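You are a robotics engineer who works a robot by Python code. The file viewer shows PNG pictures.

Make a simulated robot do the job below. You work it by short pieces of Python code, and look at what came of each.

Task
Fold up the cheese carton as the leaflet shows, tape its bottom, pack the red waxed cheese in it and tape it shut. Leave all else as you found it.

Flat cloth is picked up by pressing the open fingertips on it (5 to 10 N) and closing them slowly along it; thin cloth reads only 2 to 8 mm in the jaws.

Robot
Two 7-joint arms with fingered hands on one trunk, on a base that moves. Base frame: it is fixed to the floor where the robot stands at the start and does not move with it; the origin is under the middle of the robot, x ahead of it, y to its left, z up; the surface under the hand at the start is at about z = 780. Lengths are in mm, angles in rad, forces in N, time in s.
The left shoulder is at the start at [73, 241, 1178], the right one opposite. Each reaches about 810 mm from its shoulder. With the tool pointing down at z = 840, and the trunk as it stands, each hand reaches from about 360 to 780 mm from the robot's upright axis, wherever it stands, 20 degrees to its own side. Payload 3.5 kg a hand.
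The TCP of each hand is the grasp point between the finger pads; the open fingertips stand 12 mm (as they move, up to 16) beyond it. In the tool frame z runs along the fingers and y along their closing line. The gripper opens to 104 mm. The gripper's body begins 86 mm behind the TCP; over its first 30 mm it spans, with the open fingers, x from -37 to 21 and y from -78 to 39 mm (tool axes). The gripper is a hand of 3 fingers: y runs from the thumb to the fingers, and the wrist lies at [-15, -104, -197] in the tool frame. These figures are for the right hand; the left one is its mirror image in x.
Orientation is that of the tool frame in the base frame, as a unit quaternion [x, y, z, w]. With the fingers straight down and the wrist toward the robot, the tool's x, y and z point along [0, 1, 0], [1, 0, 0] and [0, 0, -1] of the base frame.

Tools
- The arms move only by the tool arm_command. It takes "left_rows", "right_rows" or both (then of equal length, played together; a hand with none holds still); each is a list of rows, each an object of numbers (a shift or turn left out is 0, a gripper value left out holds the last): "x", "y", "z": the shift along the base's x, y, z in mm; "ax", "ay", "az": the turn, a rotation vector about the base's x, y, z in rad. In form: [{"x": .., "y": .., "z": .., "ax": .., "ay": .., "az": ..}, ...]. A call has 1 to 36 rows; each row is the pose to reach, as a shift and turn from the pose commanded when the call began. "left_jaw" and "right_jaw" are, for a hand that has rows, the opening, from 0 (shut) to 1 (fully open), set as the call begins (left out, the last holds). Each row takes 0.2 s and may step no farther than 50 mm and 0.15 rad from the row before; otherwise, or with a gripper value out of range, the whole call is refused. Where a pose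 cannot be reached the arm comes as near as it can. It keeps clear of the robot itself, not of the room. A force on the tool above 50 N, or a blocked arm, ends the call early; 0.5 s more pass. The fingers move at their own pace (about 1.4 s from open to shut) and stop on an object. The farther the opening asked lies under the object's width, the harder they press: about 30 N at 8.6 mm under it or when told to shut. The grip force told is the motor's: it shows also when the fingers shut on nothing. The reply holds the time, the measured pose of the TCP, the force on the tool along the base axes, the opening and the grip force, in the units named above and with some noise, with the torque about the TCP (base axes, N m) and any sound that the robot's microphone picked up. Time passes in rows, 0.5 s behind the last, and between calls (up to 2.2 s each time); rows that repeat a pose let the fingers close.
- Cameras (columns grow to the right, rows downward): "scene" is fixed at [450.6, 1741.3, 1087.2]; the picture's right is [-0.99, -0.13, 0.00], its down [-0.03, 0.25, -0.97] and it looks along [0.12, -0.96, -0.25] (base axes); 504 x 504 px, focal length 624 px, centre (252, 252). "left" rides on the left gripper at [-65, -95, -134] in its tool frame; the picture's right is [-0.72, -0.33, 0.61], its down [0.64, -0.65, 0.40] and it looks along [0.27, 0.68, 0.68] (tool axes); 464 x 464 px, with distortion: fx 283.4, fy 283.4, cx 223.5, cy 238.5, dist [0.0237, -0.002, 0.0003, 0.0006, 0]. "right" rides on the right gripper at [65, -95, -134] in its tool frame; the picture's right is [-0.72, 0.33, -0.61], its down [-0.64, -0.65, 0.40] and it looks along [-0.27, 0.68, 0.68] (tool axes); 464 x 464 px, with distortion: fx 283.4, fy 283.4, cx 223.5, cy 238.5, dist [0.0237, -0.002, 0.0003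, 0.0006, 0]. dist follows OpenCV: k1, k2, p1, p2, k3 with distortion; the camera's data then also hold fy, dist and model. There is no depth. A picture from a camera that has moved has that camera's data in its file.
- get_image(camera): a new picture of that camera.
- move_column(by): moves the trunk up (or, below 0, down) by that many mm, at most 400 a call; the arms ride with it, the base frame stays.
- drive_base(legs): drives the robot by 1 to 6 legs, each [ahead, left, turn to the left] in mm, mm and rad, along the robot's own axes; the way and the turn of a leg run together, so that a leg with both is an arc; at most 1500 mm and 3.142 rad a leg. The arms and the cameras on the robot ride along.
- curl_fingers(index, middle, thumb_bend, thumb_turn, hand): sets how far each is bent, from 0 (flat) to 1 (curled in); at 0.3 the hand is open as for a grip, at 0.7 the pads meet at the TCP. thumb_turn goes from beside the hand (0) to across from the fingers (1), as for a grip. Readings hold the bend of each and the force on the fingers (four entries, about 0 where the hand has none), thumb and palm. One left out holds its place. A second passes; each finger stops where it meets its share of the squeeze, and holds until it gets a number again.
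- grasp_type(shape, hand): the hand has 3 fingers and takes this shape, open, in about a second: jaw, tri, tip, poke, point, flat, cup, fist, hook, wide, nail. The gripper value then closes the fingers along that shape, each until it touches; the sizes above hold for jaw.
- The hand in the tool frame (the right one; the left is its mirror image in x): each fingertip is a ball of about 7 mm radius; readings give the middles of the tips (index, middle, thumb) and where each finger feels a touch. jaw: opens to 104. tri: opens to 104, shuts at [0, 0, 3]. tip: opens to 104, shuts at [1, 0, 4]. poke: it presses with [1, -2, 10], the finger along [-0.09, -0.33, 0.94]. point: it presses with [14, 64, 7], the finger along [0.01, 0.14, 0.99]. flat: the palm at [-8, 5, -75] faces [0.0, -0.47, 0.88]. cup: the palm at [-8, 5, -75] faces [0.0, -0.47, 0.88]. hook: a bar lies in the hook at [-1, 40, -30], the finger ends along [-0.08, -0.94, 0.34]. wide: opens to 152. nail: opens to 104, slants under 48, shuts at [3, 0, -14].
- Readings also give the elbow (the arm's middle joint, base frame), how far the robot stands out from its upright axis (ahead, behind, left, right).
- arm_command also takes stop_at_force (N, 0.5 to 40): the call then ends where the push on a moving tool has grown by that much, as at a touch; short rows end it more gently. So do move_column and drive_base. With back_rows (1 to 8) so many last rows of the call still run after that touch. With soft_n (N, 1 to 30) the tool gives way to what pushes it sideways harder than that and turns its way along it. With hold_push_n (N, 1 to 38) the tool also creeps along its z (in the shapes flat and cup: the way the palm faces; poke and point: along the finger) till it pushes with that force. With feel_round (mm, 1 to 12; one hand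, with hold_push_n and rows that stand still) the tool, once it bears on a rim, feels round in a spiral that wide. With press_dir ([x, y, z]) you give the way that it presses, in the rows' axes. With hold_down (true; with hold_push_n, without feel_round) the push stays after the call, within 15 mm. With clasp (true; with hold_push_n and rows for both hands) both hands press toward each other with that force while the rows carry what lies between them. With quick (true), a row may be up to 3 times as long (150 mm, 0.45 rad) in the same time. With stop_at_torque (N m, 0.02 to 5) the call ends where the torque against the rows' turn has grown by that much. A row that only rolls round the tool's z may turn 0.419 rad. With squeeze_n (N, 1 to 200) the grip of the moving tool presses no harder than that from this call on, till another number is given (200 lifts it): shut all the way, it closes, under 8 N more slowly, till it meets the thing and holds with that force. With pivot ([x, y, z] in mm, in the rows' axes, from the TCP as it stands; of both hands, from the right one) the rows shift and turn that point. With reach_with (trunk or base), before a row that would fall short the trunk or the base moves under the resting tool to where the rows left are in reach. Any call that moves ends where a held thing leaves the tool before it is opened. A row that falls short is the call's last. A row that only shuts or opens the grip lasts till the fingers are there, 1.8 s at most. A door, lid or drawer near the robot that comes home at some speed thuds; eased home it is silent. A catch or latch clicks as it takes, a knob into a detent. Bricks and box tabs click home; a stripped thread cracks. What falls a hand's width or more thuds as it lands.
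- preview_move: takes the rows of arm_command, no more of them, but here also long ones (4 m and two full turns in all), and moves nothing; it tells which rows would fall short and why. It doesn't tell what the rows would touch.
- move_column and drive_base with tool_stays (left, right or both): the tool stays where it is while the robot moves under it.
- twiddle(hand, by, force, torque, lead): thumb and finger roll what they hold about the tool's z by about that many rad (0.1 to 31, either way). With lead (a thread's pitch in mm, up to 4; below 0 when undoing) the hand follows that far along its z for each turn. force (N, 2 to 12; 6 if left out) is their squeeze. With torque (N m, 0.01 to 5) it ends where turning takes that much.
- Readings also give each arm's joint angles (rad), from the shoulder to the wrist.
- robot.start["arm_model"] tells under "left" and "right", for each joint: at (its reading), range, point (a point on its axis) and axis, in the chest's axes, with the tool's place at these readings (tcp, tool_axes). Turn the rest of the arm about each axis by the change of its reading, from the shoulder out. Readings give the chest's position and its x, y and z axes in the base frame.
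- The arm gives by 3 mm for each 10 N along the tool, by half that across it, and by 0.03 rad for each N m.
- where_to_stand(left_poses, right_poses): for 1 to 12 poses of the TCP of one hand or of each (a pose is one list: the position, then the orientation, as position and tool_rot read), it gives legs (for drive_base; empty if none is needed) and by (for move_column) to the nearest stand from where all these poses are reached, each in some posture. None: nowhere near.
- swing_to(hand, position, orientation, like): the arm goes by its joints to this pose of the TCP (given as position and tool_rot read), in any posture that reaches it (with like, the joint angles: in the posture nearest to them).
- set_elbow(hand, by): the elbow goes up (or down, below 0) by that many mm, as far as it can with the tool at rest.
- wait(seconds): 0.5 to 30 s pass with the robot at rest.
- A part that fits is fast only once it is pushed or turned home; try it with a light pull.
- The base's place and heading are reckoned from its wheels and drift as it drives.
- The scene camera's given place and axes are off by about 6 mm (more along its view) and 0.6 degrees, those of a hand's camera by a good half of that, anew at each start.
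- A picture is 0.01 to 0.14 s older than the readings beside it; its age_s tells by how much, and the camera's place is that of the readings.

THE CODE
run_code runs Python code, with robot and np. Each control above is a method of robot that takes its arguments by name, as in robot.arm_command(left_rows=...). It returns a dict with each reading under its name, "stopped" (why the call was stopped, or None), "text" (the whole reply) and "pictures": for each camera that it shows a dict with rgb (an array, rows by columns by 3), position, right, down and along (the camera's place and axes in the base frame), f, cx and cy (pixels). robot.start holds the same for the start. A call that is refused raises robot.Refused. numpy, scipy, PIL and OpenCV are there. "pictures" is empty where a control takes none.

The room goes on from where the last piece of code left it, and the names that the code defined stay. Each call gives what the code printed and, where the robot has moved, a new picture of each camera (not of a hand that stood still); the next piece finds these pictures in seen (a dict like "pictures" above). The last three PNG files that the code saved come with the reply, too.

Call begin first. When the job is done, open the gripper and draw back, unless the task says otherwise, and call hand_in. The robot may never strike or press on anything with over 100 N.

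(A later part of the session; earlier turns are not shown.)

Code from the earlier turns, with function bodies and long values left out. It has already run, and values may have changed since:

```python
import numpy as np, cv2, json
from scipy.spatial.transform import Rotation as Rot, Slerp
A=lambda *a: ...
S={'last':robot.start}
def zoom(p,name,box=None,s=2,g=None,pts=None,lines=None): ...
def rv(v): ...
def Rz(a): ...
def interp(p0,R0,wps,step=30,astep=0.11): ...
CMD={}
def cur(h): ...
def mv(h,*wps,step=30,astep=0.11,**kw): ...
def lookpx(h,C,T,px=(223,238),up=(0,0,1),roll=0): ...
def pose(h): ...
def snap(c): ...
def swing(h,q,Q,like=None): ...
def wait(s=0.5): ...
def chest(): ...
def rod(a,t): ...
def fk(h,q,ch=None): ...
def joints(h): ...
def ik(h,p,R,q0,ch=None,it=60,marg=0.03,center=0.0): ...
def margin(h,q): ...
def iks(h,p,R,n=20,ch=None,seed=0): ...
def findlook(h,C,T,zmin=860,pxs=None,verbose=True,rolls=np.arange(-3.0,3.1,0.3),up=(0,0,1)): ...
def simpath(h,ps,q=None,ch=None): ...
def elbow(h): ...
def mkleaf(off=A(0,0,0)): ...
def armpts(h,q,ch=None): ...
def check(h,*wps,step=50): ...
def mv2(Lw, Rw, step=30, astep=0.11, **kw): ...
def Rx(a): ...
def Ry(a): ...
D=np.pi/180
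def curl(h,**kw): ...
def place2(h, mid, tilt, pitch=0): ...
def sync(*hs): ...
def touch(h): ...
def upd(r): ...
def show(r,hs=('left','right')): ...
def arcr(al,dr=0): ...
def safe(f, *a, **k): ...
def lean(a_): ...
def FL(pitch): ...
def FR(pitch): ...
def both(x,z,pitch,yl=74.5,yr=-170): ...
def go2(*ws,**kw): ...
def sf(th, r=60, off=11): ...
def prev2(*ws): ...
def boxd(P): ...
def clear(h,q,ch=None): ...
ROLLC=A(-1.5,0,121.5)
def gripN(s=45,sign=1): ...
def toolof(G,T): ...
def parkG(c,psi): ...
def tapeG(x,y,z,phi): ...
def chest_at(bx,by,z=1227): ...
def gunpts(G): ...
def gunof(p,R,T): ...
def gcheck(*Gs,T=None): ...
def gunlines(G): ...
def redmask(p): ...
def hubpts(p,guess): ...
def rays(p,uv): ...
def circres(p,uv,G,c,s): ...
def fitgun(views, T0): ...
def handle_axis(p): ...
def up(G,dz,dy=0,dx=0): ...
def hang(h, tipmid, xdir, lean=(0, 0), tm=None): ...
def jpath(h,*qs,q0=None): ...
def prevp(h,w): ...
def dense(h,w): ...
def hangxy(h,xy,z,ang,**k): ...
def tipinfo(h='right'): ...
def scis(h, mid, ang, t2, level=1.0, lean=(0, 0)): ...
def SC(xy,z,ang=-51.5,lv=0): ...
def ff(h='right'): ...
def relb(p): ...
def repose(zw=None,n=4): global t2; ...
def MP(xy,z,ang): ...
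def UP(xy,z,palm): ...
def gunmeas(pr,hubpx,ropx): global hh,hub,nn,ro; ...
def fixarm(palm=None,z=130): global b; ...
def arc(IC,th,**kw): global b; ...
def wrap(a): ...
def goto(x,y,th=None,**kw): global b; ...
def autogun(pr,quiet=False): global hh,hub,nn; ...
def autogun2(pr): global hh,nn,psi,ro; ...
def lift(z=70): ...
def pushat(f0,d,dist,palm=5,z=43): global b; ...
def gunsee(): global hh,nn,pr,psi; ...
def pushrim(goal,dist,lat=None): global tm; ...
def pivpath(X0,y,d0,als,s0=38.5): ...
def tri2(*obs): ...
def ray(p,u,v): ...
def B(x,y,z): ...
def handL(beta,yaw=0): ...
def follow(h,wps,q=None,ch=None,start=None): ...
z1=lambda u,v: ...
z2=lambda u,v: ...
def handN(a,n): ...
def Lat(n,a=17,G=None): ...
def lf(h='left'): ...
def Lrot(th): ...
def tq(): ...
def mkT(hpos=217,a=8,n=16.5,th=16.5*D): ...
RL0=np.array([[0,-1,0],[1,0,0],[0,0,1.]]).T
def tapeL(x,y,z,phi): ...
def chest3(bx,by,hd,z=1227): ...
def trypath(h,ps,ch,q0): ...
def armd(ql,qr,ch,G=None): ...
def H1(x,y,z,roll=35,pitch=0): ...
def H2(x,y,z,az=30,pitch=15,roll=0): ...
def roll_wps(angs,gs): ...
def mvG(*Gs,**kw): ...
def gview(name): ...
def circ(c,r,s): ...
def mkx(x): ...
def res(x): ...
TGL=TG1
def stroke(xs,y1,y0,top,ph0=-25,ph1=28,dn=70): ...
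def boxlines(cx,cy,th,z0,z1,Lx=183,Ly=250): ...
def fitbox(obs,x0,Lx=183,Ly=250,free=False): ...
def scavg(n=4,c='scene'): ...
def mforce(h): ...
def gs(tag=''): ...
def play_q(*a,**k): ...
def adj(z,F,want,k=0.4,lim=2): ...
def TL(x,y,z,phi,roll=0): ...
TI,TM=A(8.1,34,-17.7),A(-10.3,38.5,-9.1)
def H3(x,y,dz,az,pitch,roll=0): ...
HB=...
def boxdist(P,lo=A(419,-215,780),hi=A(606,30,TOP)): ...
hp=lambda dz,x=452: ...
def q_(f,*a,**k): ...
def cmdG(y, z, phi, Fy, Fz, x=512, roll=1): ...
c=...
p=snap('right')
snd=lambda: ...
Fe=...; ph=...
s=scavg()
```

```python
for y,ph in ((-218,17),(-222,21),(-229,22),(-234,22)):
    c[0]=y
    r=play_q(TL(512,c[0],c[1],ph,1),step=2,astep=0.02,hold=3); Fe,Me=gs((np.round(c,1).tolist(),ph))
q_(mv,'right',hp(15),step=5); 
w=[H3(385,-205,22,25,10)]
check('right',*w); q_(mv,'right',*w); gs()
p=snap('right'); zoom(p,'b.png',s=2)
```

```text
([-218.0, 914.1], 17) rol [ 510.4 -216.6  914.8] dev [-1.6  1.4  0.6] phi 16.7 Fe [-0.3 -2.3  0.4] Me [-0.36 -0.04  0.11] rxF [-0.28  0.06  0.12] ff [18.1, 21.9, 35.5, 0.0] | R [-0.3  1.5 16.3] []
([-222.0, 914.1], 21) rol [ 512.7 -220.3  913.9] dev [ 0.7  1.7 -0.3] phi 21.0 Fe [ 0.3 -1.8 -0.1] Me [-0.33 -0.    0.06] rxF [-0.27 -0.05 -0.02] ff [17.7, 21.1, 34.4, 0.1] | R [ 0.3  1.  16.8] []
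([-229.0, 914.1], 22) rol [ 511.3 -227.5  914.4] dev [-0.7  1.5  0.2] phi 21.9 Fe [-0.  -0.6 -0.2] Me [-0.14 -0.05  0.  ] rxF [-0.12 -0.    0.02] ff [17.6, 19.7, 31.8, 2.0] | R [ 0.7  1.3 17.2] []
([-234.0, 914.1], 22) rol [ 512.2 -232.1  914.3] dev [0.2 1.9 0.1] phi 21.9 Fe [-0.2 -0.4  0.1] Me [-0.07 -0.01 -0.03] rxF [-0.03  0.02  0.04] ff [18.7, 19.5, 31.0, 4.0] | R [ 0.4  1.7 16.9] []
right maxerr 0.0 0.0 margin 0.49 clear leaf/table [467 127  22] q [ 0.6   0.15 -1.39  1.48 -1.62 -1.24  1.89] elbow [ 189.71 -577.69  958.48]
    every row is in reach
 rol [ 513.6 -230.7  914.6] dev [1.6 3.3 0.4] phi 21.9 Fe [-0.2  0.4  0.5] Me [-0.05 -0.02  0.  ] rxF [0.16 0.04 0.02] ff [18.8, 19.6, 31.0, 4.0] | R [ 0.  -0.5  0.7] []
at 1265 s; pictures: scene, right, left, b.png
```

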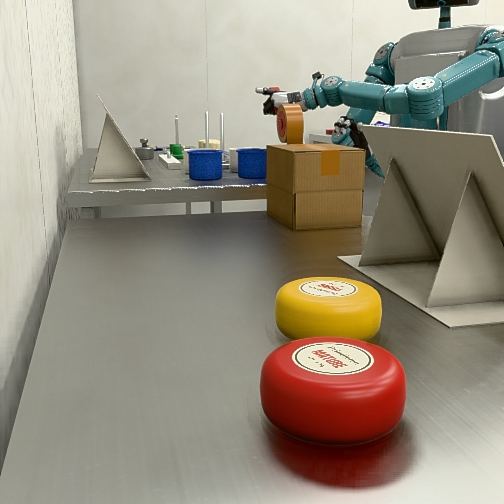

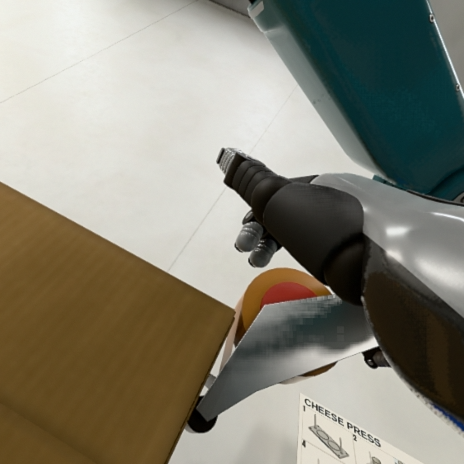

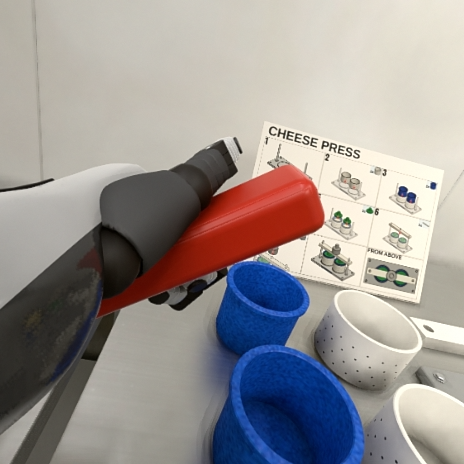

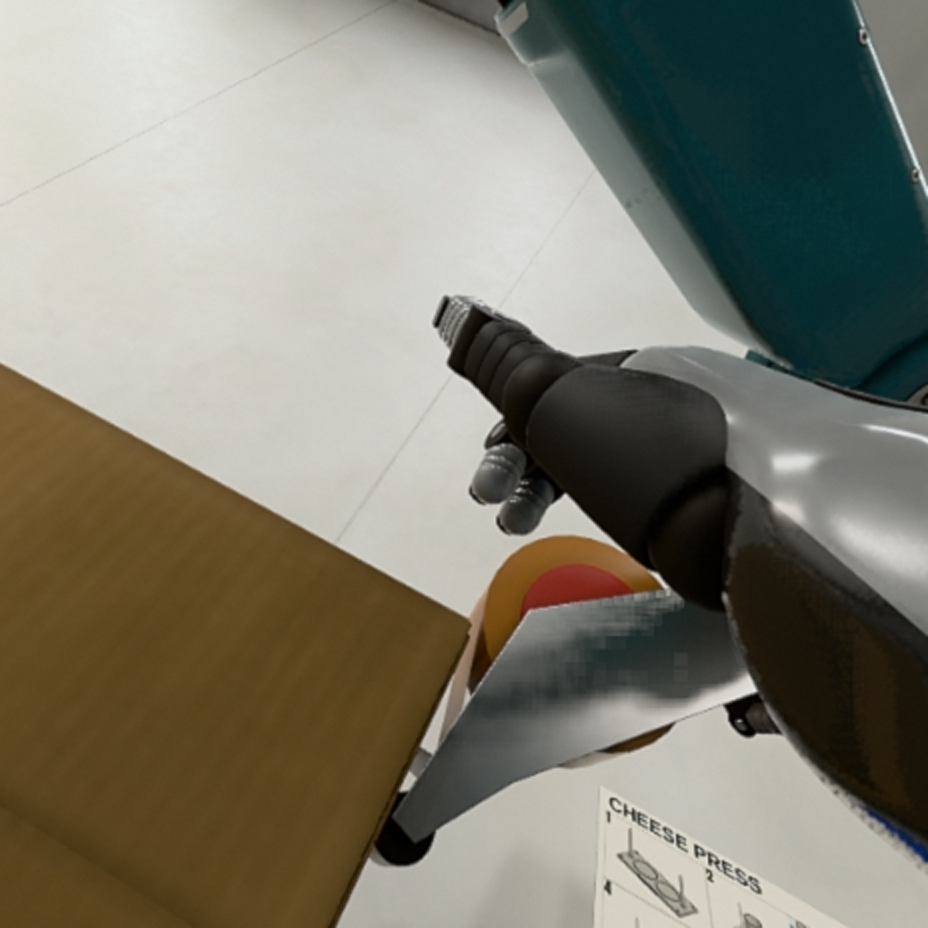

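```python
C=A(300,-300,880); T=A(510,-218,935)
best=[]
for px in [(150,130),(90,230),(110,170),(120,300),(100,360)]:
  for roll in np.arange(-3,3.1,0.3):
    p,R=lookpx('right',C,T,px=px,roll=roll)
    ang=np.linalg.norm(Rot.from_matrix(R@cur('right')[1].T).as_rotvec())
    if ang>1.0: continue
    q,e,ea,pts=ik('right',p,R,joints('right'),it=40,marg=0.08)
    if e>2 or ea>0.02: continue
    hb=np.array([p+R@c_ for c_,r_ in HB]+[p+R@TI,p+R@TM,p+R@A(0,62,-40)])
    best.append((round(ang,2),px,round(roll,1),armd(joints('left'),q,chest(),gunof(*pose('left'),TGL)),clear('right',q)[1:],np.round(p).tolist(),round(hb[:,0].max()),round(hb[:,2].min())))
for b_ in sorted(best)[:8]: print(b_)
```

```text
(np.float64(0.08), (120, 300), np.float64(-0.6), (27, 52), (76, 65), [461.0, -285.0, 952.0], 464, 880)
(np.float64(0.2), (90, 230), np.float64(-0.6), (40, 57), (81, 84), [470.0, -319.0, 925.0], 477, 880)
(np.float64(0.23), (100, 360), np.float64(-0.6), (10, 63), (76, 68), [445.0, -279.0, 979.0], 441, 875)
(np.float64(0.28), (90, 230), np.float64(-0.9), (27, 57), (102, 73), [463.0, -315.0, 947.0], 465, 880)
(np.float64(0.28), (120, 300), np.float64(-0.9), (31, 58), (97, 52), [454.0, -275.0, 963.0], 452, 880)
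(np.float64(0.34), (120, 300), np.float64(-0.3), (38, 52), (39, 76), [467.0, -291.0, 937.0], 475, 854)
(np.float64(0.37), (100, 360), np.float64(-0.9), (9, 74), (98, 54), [436.0, -261.0, 986.0], 428, 880)
(np.float64(0.38), (100, 360), np.float64(-0.3), (19, 58), (10, 82), [454.0, -294.0, 967.0], 456, 849)
at 1265 s; pictures: none, as the robot has not moved
```

```python
p,R=lookpx('right',A(265,-295,872),T,px=(120,300),roll=-0.6)
p0,R0=cur('right')
w=[(A(390,-270,p0[2]-10),R),(p,R)]
o=simpath('right',interp(p0,R0,w,30,0.15)); print([armd(joints('left'),x[0],chest(),gunof(*pose('left'),TGL)) for x in o])
q_(mv,'right',*w,step=15,stop_at_force=5); gs()
pe=scavg(3,'right'); zoom(pe,'b.png',box=(20,200,260,420),s=4,g=20)
```

```text
[(14, 120), (13, 120), (16, 120), (25, 104), (35, 89)]
 rol [ 513.6 -230.7  914.5] dev [1.6 3.3 0.3] phi 21.9 Fe [-0.1  0.5 -0.4] Me [-0.05 -0.07 -0.01] rxF [-0.    0.01  0.01] ff [18.9, 19.6, 31.0, 4.1] | R [-0.3 -0.7 -0.5] []
at 1270 s; pictures: scene, right, b.png
```

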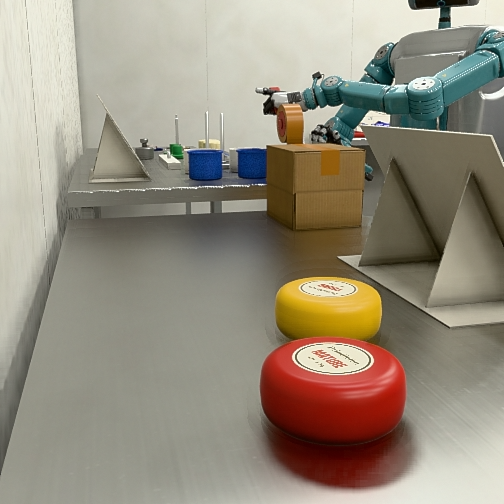

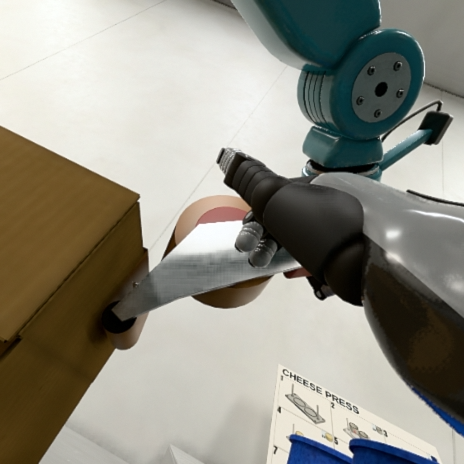

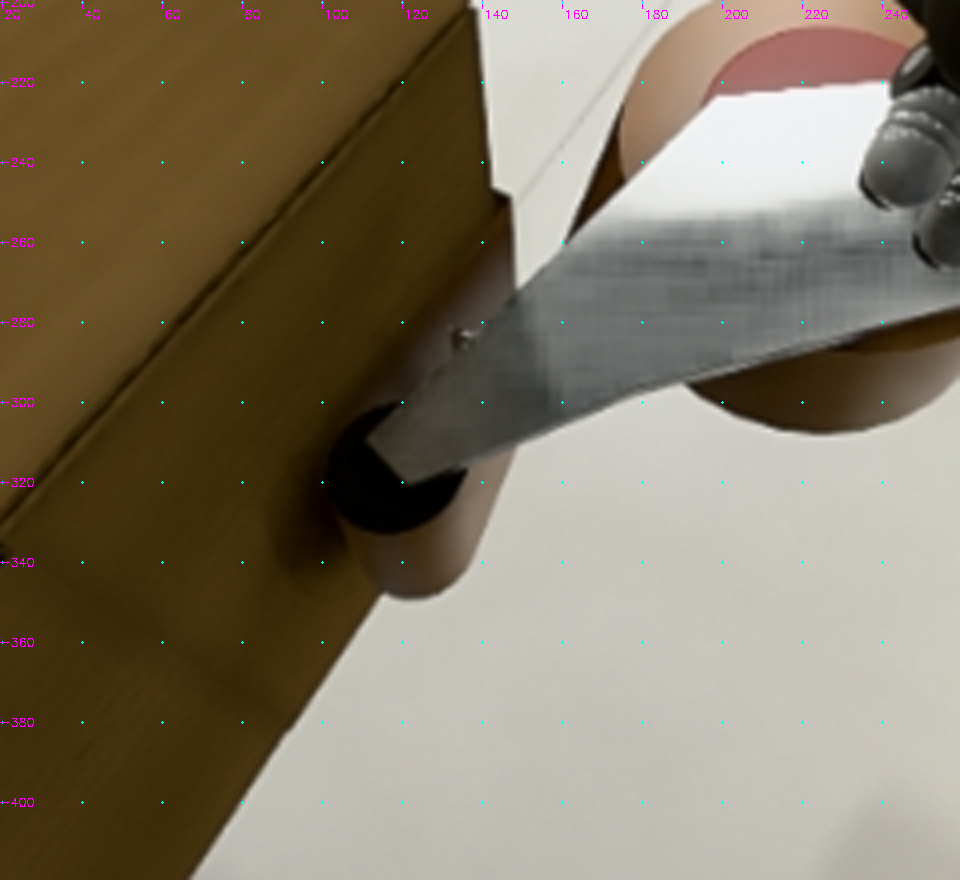

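```python
c=A(-244,908)
r=play_q(TL(512,c[0],c[1],22,1),step=2,astep=0.02,hold=3); Fe,Me=gs((np.round(c,1).tolist()))
pe=scavg(4,'right'); 
im=pe['rgb'].astype(float); pe2=dict(pe); pe2['rgb']=(255*(im/255)**0.6).astype(np.uint8)
zoom(pe2,'b.png',box=(70,220,200,370),s=6.5,g=10)
```

```text
[-244.0, 908.0] rol [ 511.3 -243.   908.2] dev [-0.7  1.   0.2] phi 21.9 Fe [ 0.2 -0.3 -0.2] Me [-0.09 -0.03  0.  ] rxF [-0.08 -0.02 -0.02] ff [18.8, 19.5, 30.9, 4.1] | R [ 0.   0.1 -0. ] []
at 1273 s; pictures: scene, left, b.png
```

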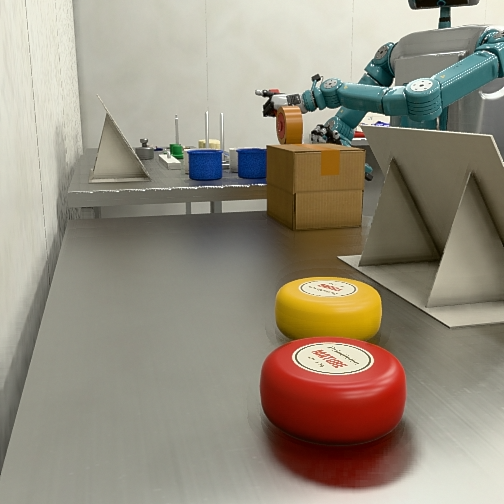

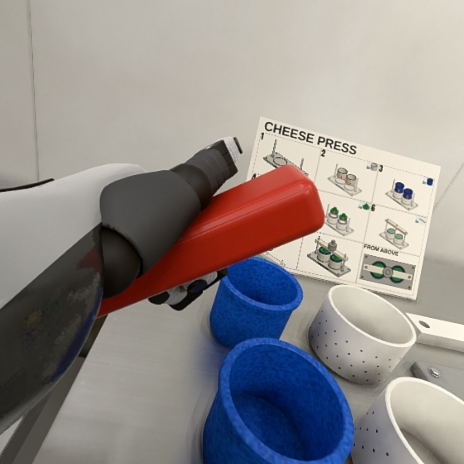

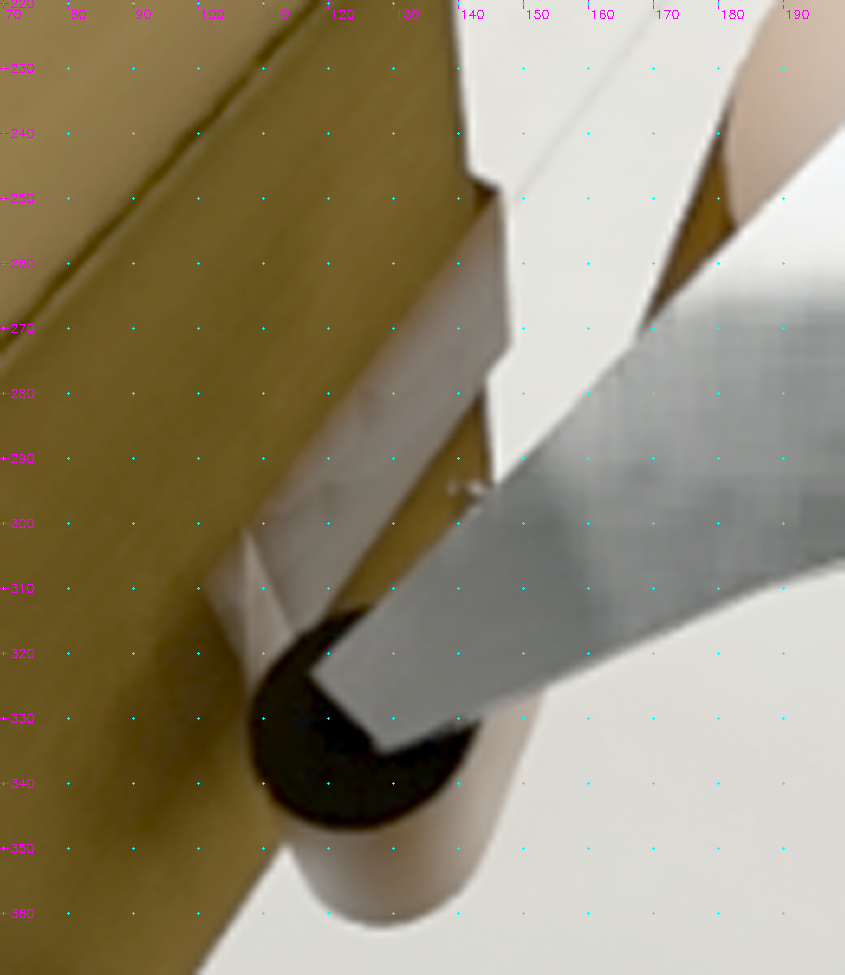

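```python
def onx(p,u,v,x):
    o,d=ray(p,u,v); return o+d*(x-o[0])/d[0]
zoom(pe2,'b.png',box=(0,170,300,400),s=3.2,g=10)
print('cam',pe['position'])
for nm,u,v,x in [('roller',125,330,487),('blade',139,294.5,487),('anchor',107,301,488),('tape end',101,310,488),('tape top',146,249,488),('edge',141.5,246.5,488),('corner near',137.5,202,421),('crease near',20,337,421),('far edge',99,370,604)]:
    print(nm,np.round(onx(pe,u,v,x),1))
```

```text
cam [ 266.83 -295.82  872.4 ]
roller [ 487.  -243.5  912.4]
blade [ 487.  -236.9  939.8]
anchor [ 488.  -219.   924.5]
tape end [ 488.  -219.5  916.9]
tape top [ 488.  -218.6  978. ]
edge [ 488.  -213.9  978.2]
corner near [ 421.  -217.4  973.9]
crease near [ 421.  -219.1  876.3]
far edge [ 604.  -216.4  888.9]
at 1273 s; pictures: b.png
```

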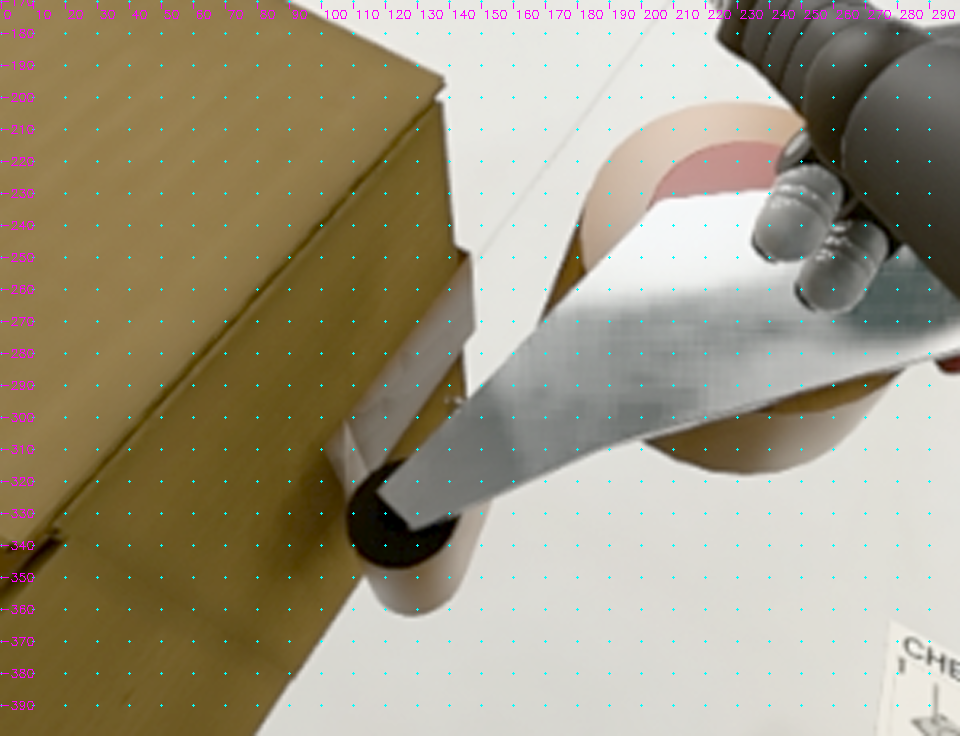

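```python
def view_end(n='b.png',box=(60,220,220,390),s=5.5):
    global pe
    pe=scavg(3,'right'); q=dict(pe); q['rgb']=(255*(pe['rgb']/255.)**0.6).astype(np.uint8); zoom(q,n,box=box,s=s,g=10)
for y,z,ph in ((-236,899,22),(-233.5,891,21),(-233.5,891,18),(-233.5,891,16),(-233.5,891,14),(-233.5,891,12)):
    c=A(y,z)
    r=play_q(TL(512,y,z,ph,1),step=2,astep=0.02,hold=3); Fe,Me=gs((y,z,ph))
    if r['stopped'] or abs(Fe[1])>1.5 or (snd() and snd()!=['rip']): break
view_end()
```

```text
(-236, 899, 22) rol [ 511.3 -234.8  898.6] dev [-0.7  1.2 -0.4] phi 21.9 Fe [-0.1  0.1 -0.3] Me [-0.08 -0.06  0.01] rxF [-0.05  0.    0.02] ff [18.8, 19.5, 30.9, 4.2] | R [ 0.1 -0.1  0.3] []
(-233.5, 891, 21) rol [ 511.2 -232.1  891.5] dev [-0.8  1.4  0.5] phi 21.1 Fe [-0.1  0.2 -0. ] Me [-0.1  -0.04  0.01] rxF [0.02 0.01 0.01] ff [18.8, 19.5, 30.9, 4.3] | R [-0.1  0.1  0.2] []
(-233.5, 891, 18) rol [ 512.5 -231.6  891.7] dev [0.5 1.9 0.7] phi 18.1 Fe [ 0.1 -0.  -0.1] Me [-0.07 -0.02  0.01] rxF [-0.02 -0.02 -0.03] ff [18.8, 19.6, 30.7, 4.6] | R [ 0.3 -0.   0.5] []
(-233.5, 891, 16) rol [ 512.9 -231.8  892.8] dev [0.9 1.7 1.8] phi 16.1 Fe [-0.1  0.1  0.3] Me [-0.05 -0.02  0.  ] rxF [0.08 0.03 0.02] ff [18.9, 19.4, 30.6, 4.9] | R [-0.3 -0.1 -0. ] []
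(-233.5, 891, 14) rol [ 513.5 -231.3  893.2] dev [1.5 2.2 2.2] phi 14.0 Fe [-0.2 -0.4 -0.1] Me [-0.09 -0.05  0.  ] rxF [-0.09  0.02  0.04] ff [18.8, 19.7, 30.7, 4.7] | R [-0.1  0.4  0.2] []
(-233.5, 891, 12) rol [ 511.3 -231.3  891.6] dev [-0.7  2.2  0.6] phi 12.3 Fe [-0.1 -0.4  0.1] Me [-0.06 -0.02  0.02] rxF [-0.05  0.02  0.03] ff [19.0, 19.3, 30.3, 5.2] | R [ 0.2 -0.2 -0.2] []
at 1284 s; pictures: scene, left, b.png
```

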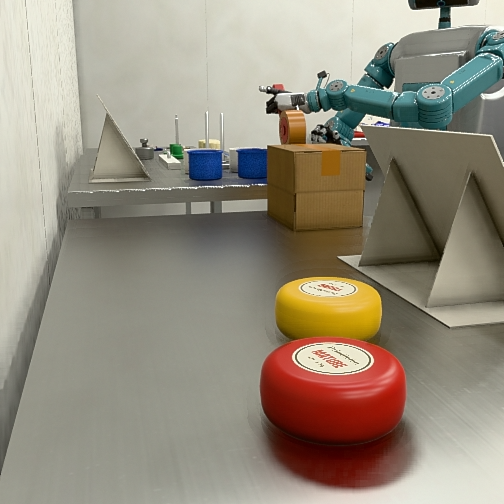

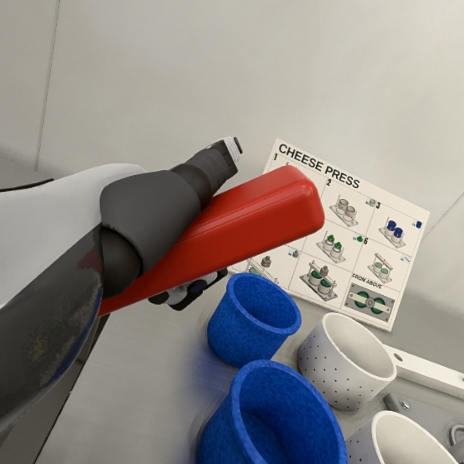

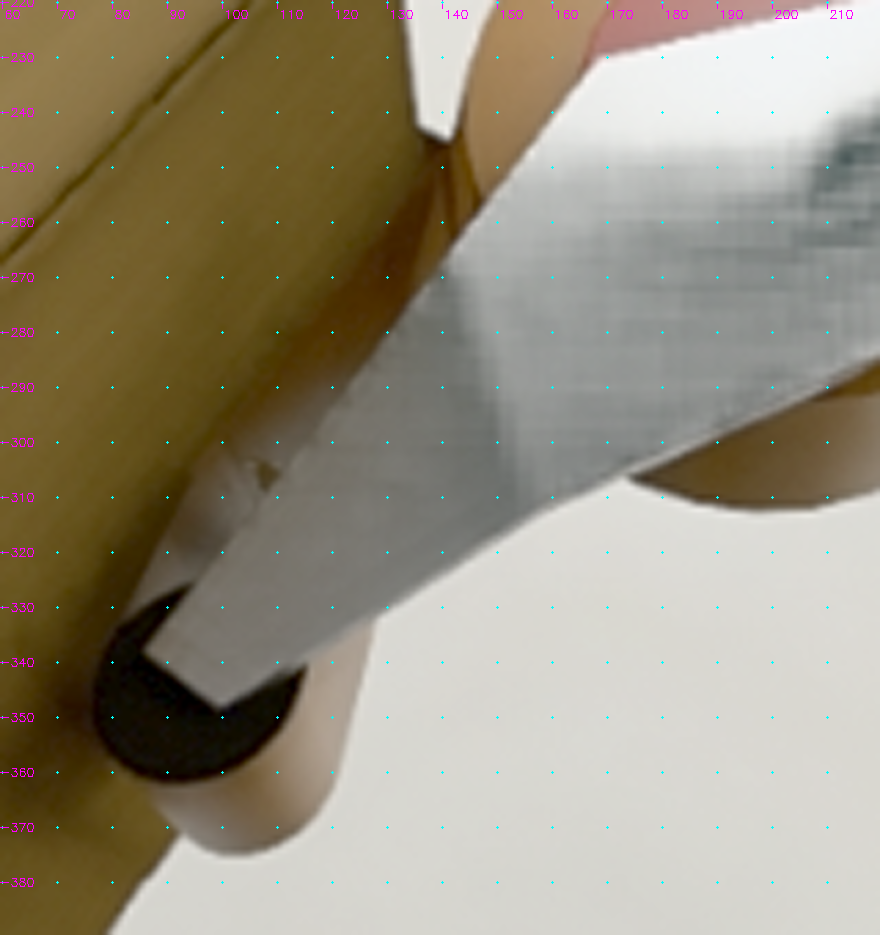

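```python
r=play_q(TL(512,-234,893,20,1),step=2,astep=0.02,hold=2); gs()
view_end()
for nm,u,v,x in [('tape top',140.5,245,488),('edge',135.5,242.5,488)]: print(nm,np.round(onx(pe,u,v,x),1))
from scipy.optimize import minimize
tt2=np.linspace(0,2*np.pi,48,endpoint=False)
PL2=[(-6,-4),(6,-4),(30,48),(84,140),(64,169),(-34.6,107.6)]
plate=[A(a[0]+(b[0]-a[0])*k,s,a[1]+(b[1]-a[1])*k) for a,b in zip(PL2,PL2[1:]+PL2[:1]) for k in np.linspace(0,1,12) for s in(-29.5,)]
GP=np.array(plate+[A(12*np.cos(t),s,12*np.sin(t)) for t in tt2[::2] for s in(-25,25)]+[ROLLC+A(57*np.cos(t),s,57*np.sin(t)) for t in tt2 for s in(-25,0,25)]+[A(-17,s,23) for s in(-25,25)])
def sdbox(P,lo,hi):
    d=np.maximum(lo-P,P-hi); return np.linalg.norm(np.maximum(d,0),axis=1)+np.minimum(d.max(1),0)
lo,hi=A(-92,0,-195),A(92,250,0); AN=A(0,0,-52)
def Rg_(psi,ph,ro): return Rz(psi*D)@Ry(ro*D)@Rx(ph*D)@RL0
def spanang(p,R):
    a=R.T@(AN-p); L=np.hypot(a[0],a[2]); th=np.arctan2(-a[0],a[2])-np.arcsin(min(1,12/L)); return th/D,np.sqrt(max(L*L-144,0)),a[1]
for psi in(0,-15,-30,-45,-60,15,30,45):
  for Lm in (30,40):
    def f(x):
        R=Rg_(psi,x[3],x[4]); p=A(x[:3]); th,L,s_=spanang(p,R); d=sdbox(p+GP@R.T,lo,hi)
        return th+2*(np.minimum(d-1,0)**2).sum()+0.5*min(L-Lm,0)**2+0.004*x[4]**2+0.3*max(abs(s_)-36,0)**2
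    s=min((minimize(f,[x0,-25,-85,10,0],method='Nelder-Mead',options=dict(maxiter=1500,xatol=.1,fatol=.01,initial_simplex=np.vstack([[x0,-25,-85,10,0]]*6)+np.vstack([np.zeros(5),np.eye(5)*8]))) for x0 in(-15,15)),key=lambda s:s.fun)
    x=s.x; R=Rg_(psi,x[3],x[4]); print(psi,Lm,np.round(x,1),'span angle,L,lateral',np.round(spanang(A(x[:3]),R),1),'clear',round(sdbox(A(x[:3])+GP@R.T,lo,hi).min(),1))
```

```text
rol [ 513.3 -231.3  893.7] dev [1.3 2.7 0.7] phi 20.2 Fe [-0.5 -0.3 -0.2] Me [-0.05 -0.08 -0.01] rxF [-0.08  0.06  0.1 ] ff [18.8, 19.9, 30.8, 4.9] | R [ 0.2 -0.1 -0.3] []
tape top [ 488.  -211.8  979.1]
edge [ 488.  -206.8  979.1]
0 30 [ 22.1 -12.9 -88.9  17.3  -0. ] span angle,L,lateral [ 18.6  37.2 -22.1] clear 0.9
0 40 [ 42.1 -12.9 -84.   17.2  -9.4] span angle,L,lateral [ 18.6  38.7 -36.4] clear 0.7
-15 30 [ 35.  -18.8 -80.3  14.8  -3.6] span angle,L,lateral [  9.2  29.7 -36.8] clear 0.7
-15 40 [ 40.2 -18.8 -83.8  20.1 -10.7] span angle,L,lateral [ 13.8  38.3 -37. ] clear 0.6
-30 30 [ 32.9 -23.5 -80.1  16.7  -4.8] span angle,L,lateral [  1.5  29.3 -37.8] clear 0.7
-30 40 [ 38.4 -23.5 -83.8  23.8 -11.4] span angle,L,lateral [  8.   38.3 -37.8] clear 0.6
-45 30 [ 30.8 -26.8 -81.1  17.3  -3.3] span angle,L,lateral [-10.3  29.1 -39.1] clear 0.7
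-45 40 [ 27.2 -26.9 -93.4  19.7   0. ] span angle,L,lateral [  2.5  39.6 -38.3] clear 0.8
-60 30 [ 32.1 -29.8 -80.1  14.4   0. ] span angle,L,lateral [-33.1  28.5 -41.9] clear 0.9
-60 40 [ 33.4 -29.8 -87.8  21.7  -3.8] span angle,L,lateral [-15.3  39.2 -40.1] clear 0.7
15 30 [-35.  -18.8 -80.3  14.8   3.6] span angle,L,lateral [ 9.2 29.7 36.8] clear 0.7
15 40 [-37.7 -19.1 -87.8  21.5   7.1] span angle,L,lateral [16.7 39.7 36.7] clear 0.9
30 30 [-33.  -23.5 -80.1  16.7   5. ] span angle,L,lateral [ 1.5 29.3 37.8] clear 0.7
30 40 [-29.5 -23.7 -93.1  19.8   0.1] span angle,L,lateral [10.9 39.8 37.4] clear 0.8
45 30 [-30.9 -26.8 -81.   17.2   3.4] span angle,L,lateral [-10.5  29.1  39.1] clear 0.7
45 40 [-27.2 -27.  -93.4  19.7   0. ] span angle,L,lateral [ 2.6 39.6 38.3] clear 0.8
at 1288 s; pictures: scene, left, b.png
```

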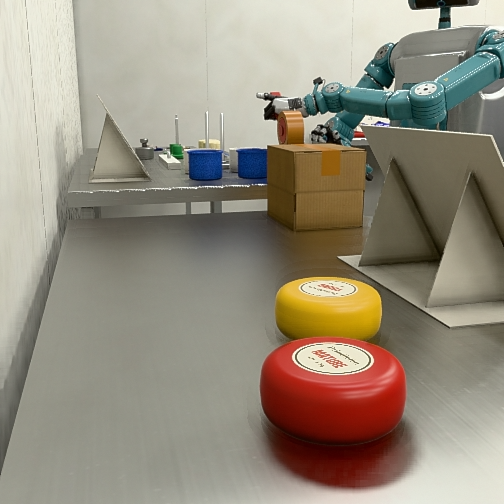

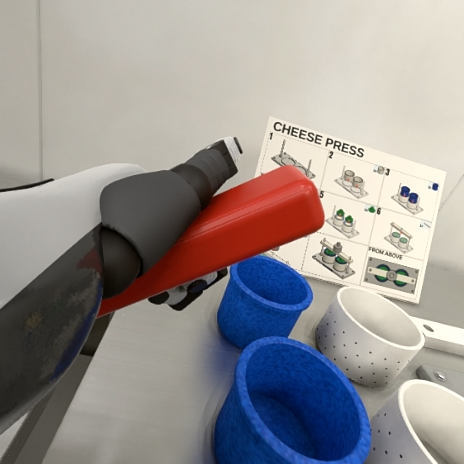

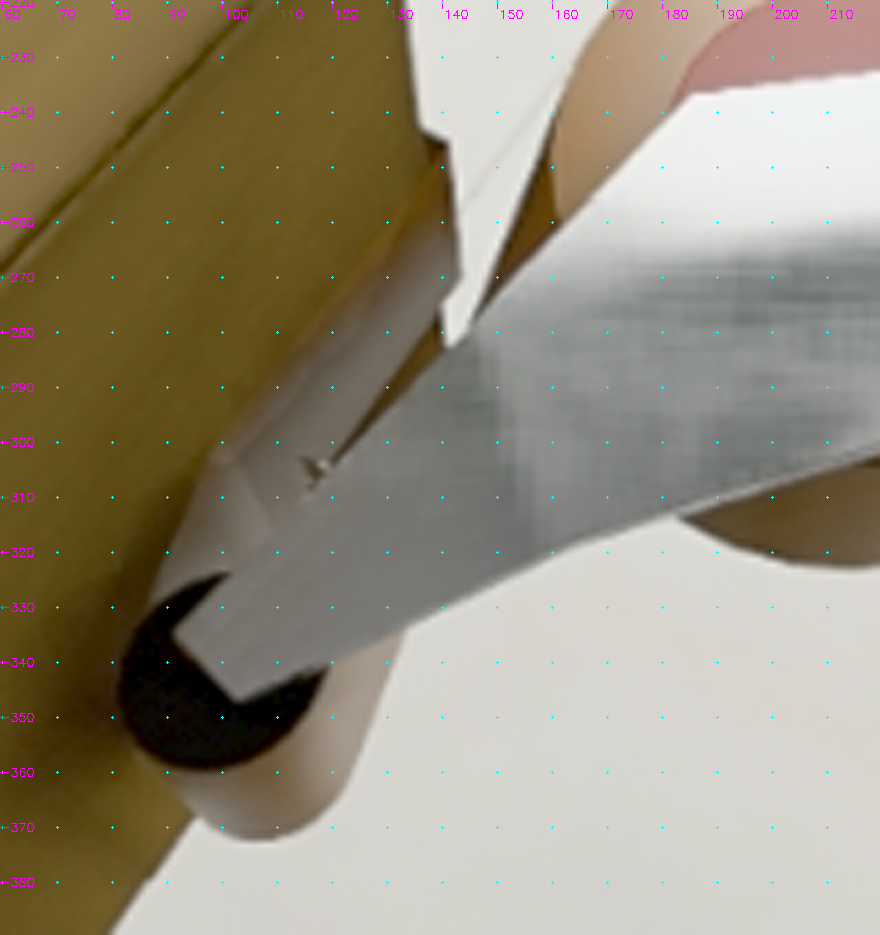

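```python
O=A(512,-212.3,972)
def TW(psi,dx,dy,dzz,ph): return O+A(dx,dy,dzz),Rg_(psi,ph,1)
tw=[TW(0,5,-22,-80,20),TW(-15,18,-24,-80,19),TW(-30,30,-26,-81,18),TW(-45,30,-29,-82,18),TW(-60,31,-32,-82,16)]
for G in tw: print(np.round(spanang(G[0]-O,G[1]),1),round(sdbox(G[0]-O+GP@G[1].T,lo,hi).min(),1))
pR,RR=cur('right')
ol=trypath('left',[toolof(G,TGL) for G in tw],chest(),joints('left'))
print([(round(o[1]),round(margin('left',o[0]),2)) for o in ol])
for d in([0,0,0],[-50,0,-30],[-70,0,-50],[-70,40,-50]):
    q,e,ea,pts=ik('right',pR+A(d),RR,joints('right'),center=0.05); print(d,round(e),[armd(o[0],q,chest(),G) for o,G in zip(ol,tw)],clear('right',q))
```

```text
[38.5 33.4 -5.5] 10.0
[ 31.7  31.  -24.1] 6.0
[  8.7  26.7 -39.5] 3.1
[ -7.6  26.7 -42.2] 2.9
[-27.   28.8 -43.7] 3.0
[(0, 0.34), (0, 0.5), (0, 0.63), (0, 0.63), (0, 0.57)]
[0, 0, 0] 0 [(14, 89), (17, 83), (16, 80), (10, 71), (10, 77)] (573, 92, 81)
[-50, 0, -30] 0 [(38, 142), (53, 138), (56, 135), (52, 126), (52, 129)] (578, 98, 113)
[-70, 0, -50] 0 [(59, 165), (72, 163), (81, 160), (78, 151), (79, 154)] (579, 999, 128)
[-70, 40, -50] 0 [(49, 163), (64, 162), (74, 158), (78, 146), (82, 145)] (539, 999, 107)
at 1288 s; pictures: none, as the robot has not moved
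```

```python
q_(mv,'right',(pR+A(-60,0,-35),RR),step=15)
def lerpG(G0,G1,k):
    w=Rot.from_matrix(G1[1]@G0[1].T).as_rotvec(); return G0[0]+(G1[0]-G0[0])*k,rv(w*k)@G0[1]
seq=[tw[0],tw[1],lerpG(tw[1],tw[2],.5),tw[2],lerpG(tw[2],tw[3],.5),tw[3]]
for i,G in enumerate(seq):
    r=play_q(G,step=4,astep=0.03,hold=3); Fe,Me=gs((i,np.round(spanang(G[0]-O,G[1])).tolist()))
    if r['stopped'] or np.linalg.norm(Fe)>1.8 or (snd() and snd()!=['rip']): break
view_end(box=(80,180,260,360),s=5)
```

```text
(0, [39.0, 33.0, -5.0]) rol [ 517.  -232.4  892.7] dev [-0.   1.9  0.7] phi 20.2 Fe [-0.4 -0.1  0.1] Me [-0.05 -0.02 -0.02] rxF [-0.    0.05  0.07] ff [18.8, 20.0, 30.8, 4.9] | R [-0.   0.1 -0. ] []
(1, [32.0, 31.0, -24.0]) rol [ 530.5 -233.2  895.4] dev [0.5 3.1 3.4] phi 19.0 Fe [ 0.  -0.2 -0.1] Me [-0.06 -0.    0.01] rxF [-0.05 -0.   -0.01] ff [18.9, 19.8, 30.6, 5.0] | R [ 0.2 -0.  -0.1] []
(2, [22.0, 29.0, -32.0]) rol [ 537.6 -235.4  892.4] dev [1.6 1.9 0.9] phi 17.6 Fe [-0.3  0.2  0. ] Me [-0.08 -0.06  0.01] rxF [0.04 0.04 0.07] ff [18.9, 20.0, 30.6, 5.2] | R [ 0.1 -0.1  0.1] ['snap']
at 1296 s; pictures: scene, right, left, b.png
```

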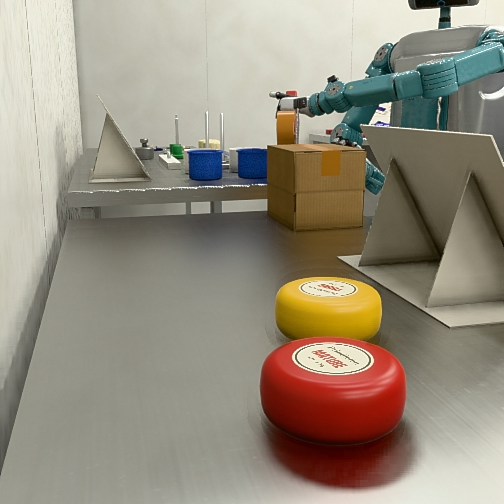

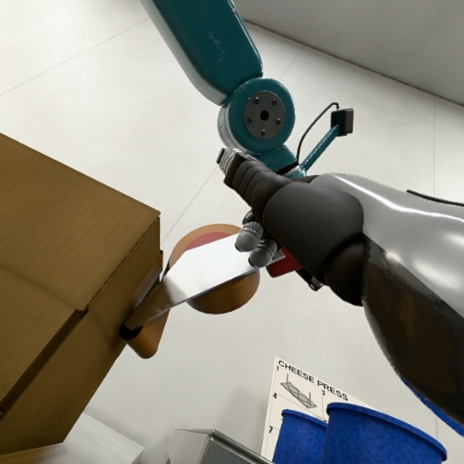

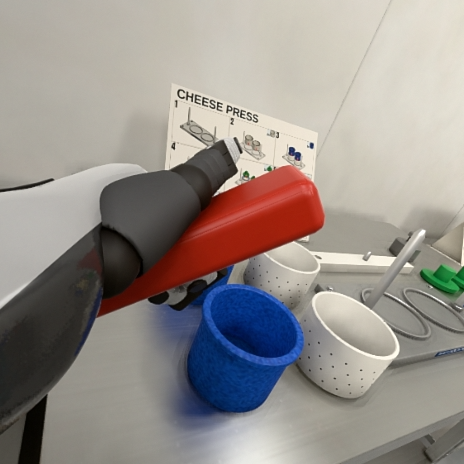

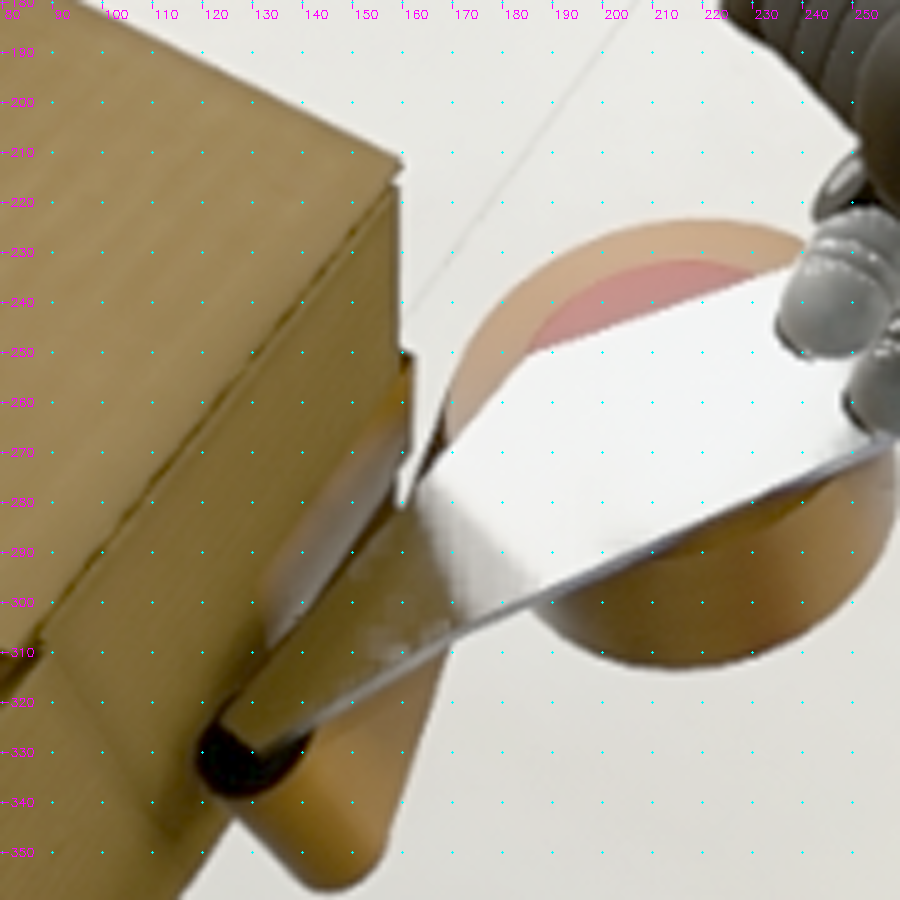

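```python
G=seq[2]
r=play_q((G[0]+A(0,-20,0),G[1]),step=5,hold=3); gs()
view_end('a.png',box=(80,200,260,380),s=5)
r=play_q((G[0]+A(0,-35,130),G[1]),step=15,hold=2); gs()
view_end('b.png',box=(80,200,260,380),s=5)
```

```text
rol [ 537.1 -256.8  892.4] dev [1.1 0.5 0.9] phi 17.6 Fe [ 0.2  0.4 -0.2] Me [-0.09 -0.01  0.01] rxF [ 0.04 -0.03 -0.02] ff [18.9, 20.0, 30.6, 5.3] | R [-0.1 -0.2 -0.1] []
 rol [ 537.3 -271.6 1022. ] dev [1.3 0.7 0.5] phi 17.7 Fe [0.2 0.1 0.2] Me [-0.12 -0.03  0.02] rxF [ 0.05 -0.04 -0.03] ff [18.9, 20.3, 30.7, 5.3] | R [ 0.1 -0.3  0.2] []
at 1301 s; pictures: scene, left, a.png, b.png
```

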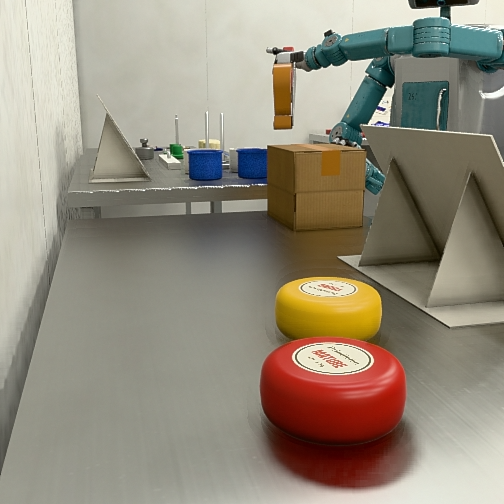

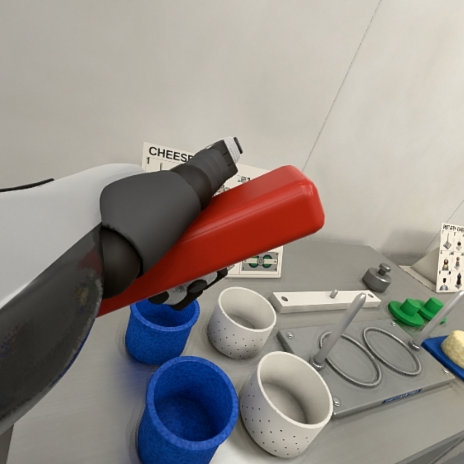

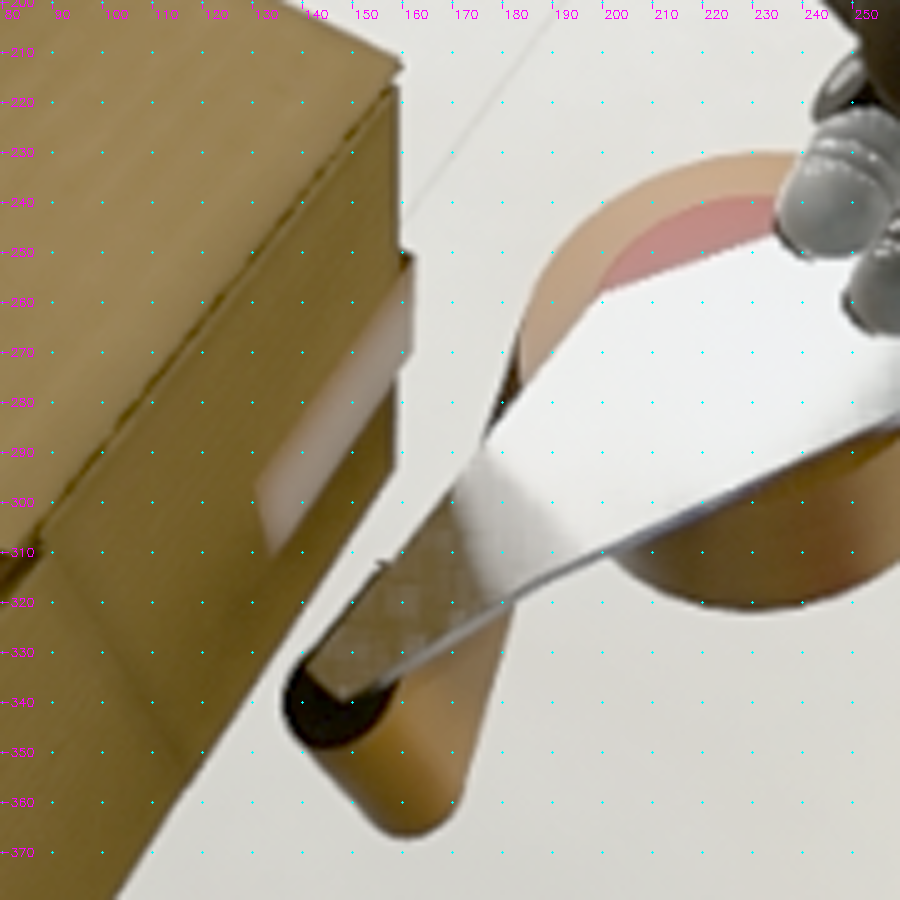

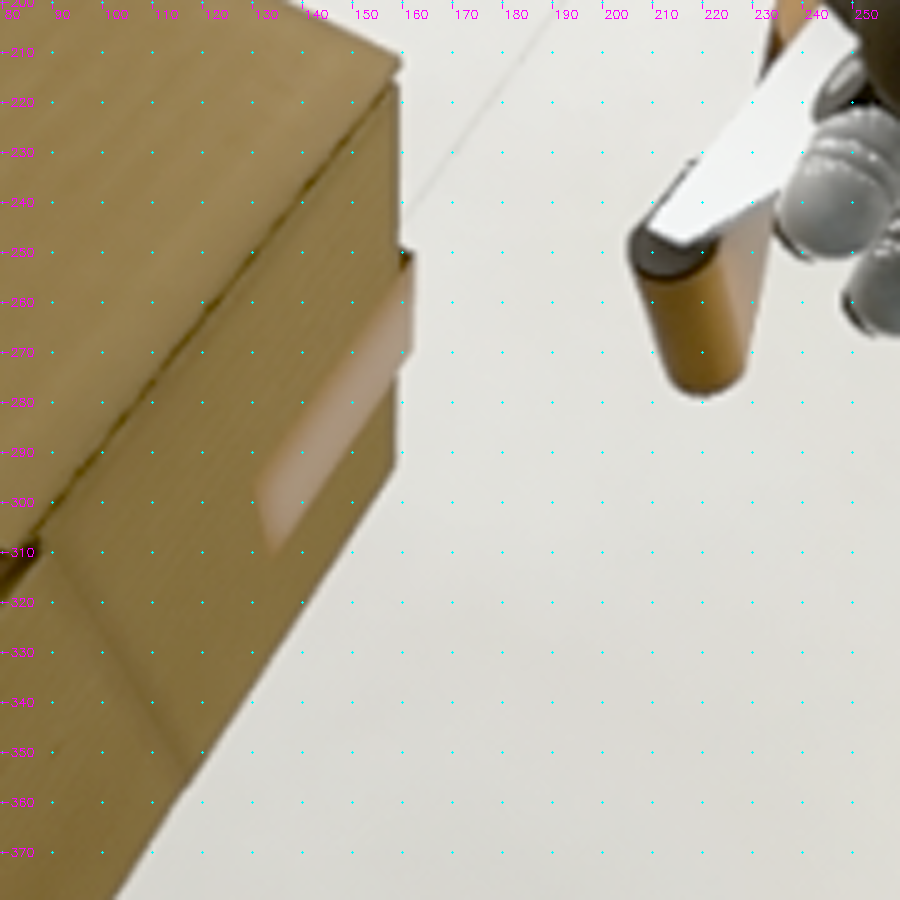

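```python
s=scavg(6); im=s['rgb'].astype(int)
zoom(s,'a.png',box=(245,265,425,465),s=4.6,g=10)
print(s['position'],s['along'])
```

```text
[1052.71 1458.42 1087.2 ] [-0.23 -0.94 -0.25]
at 1301 s; pictures: a.png
```

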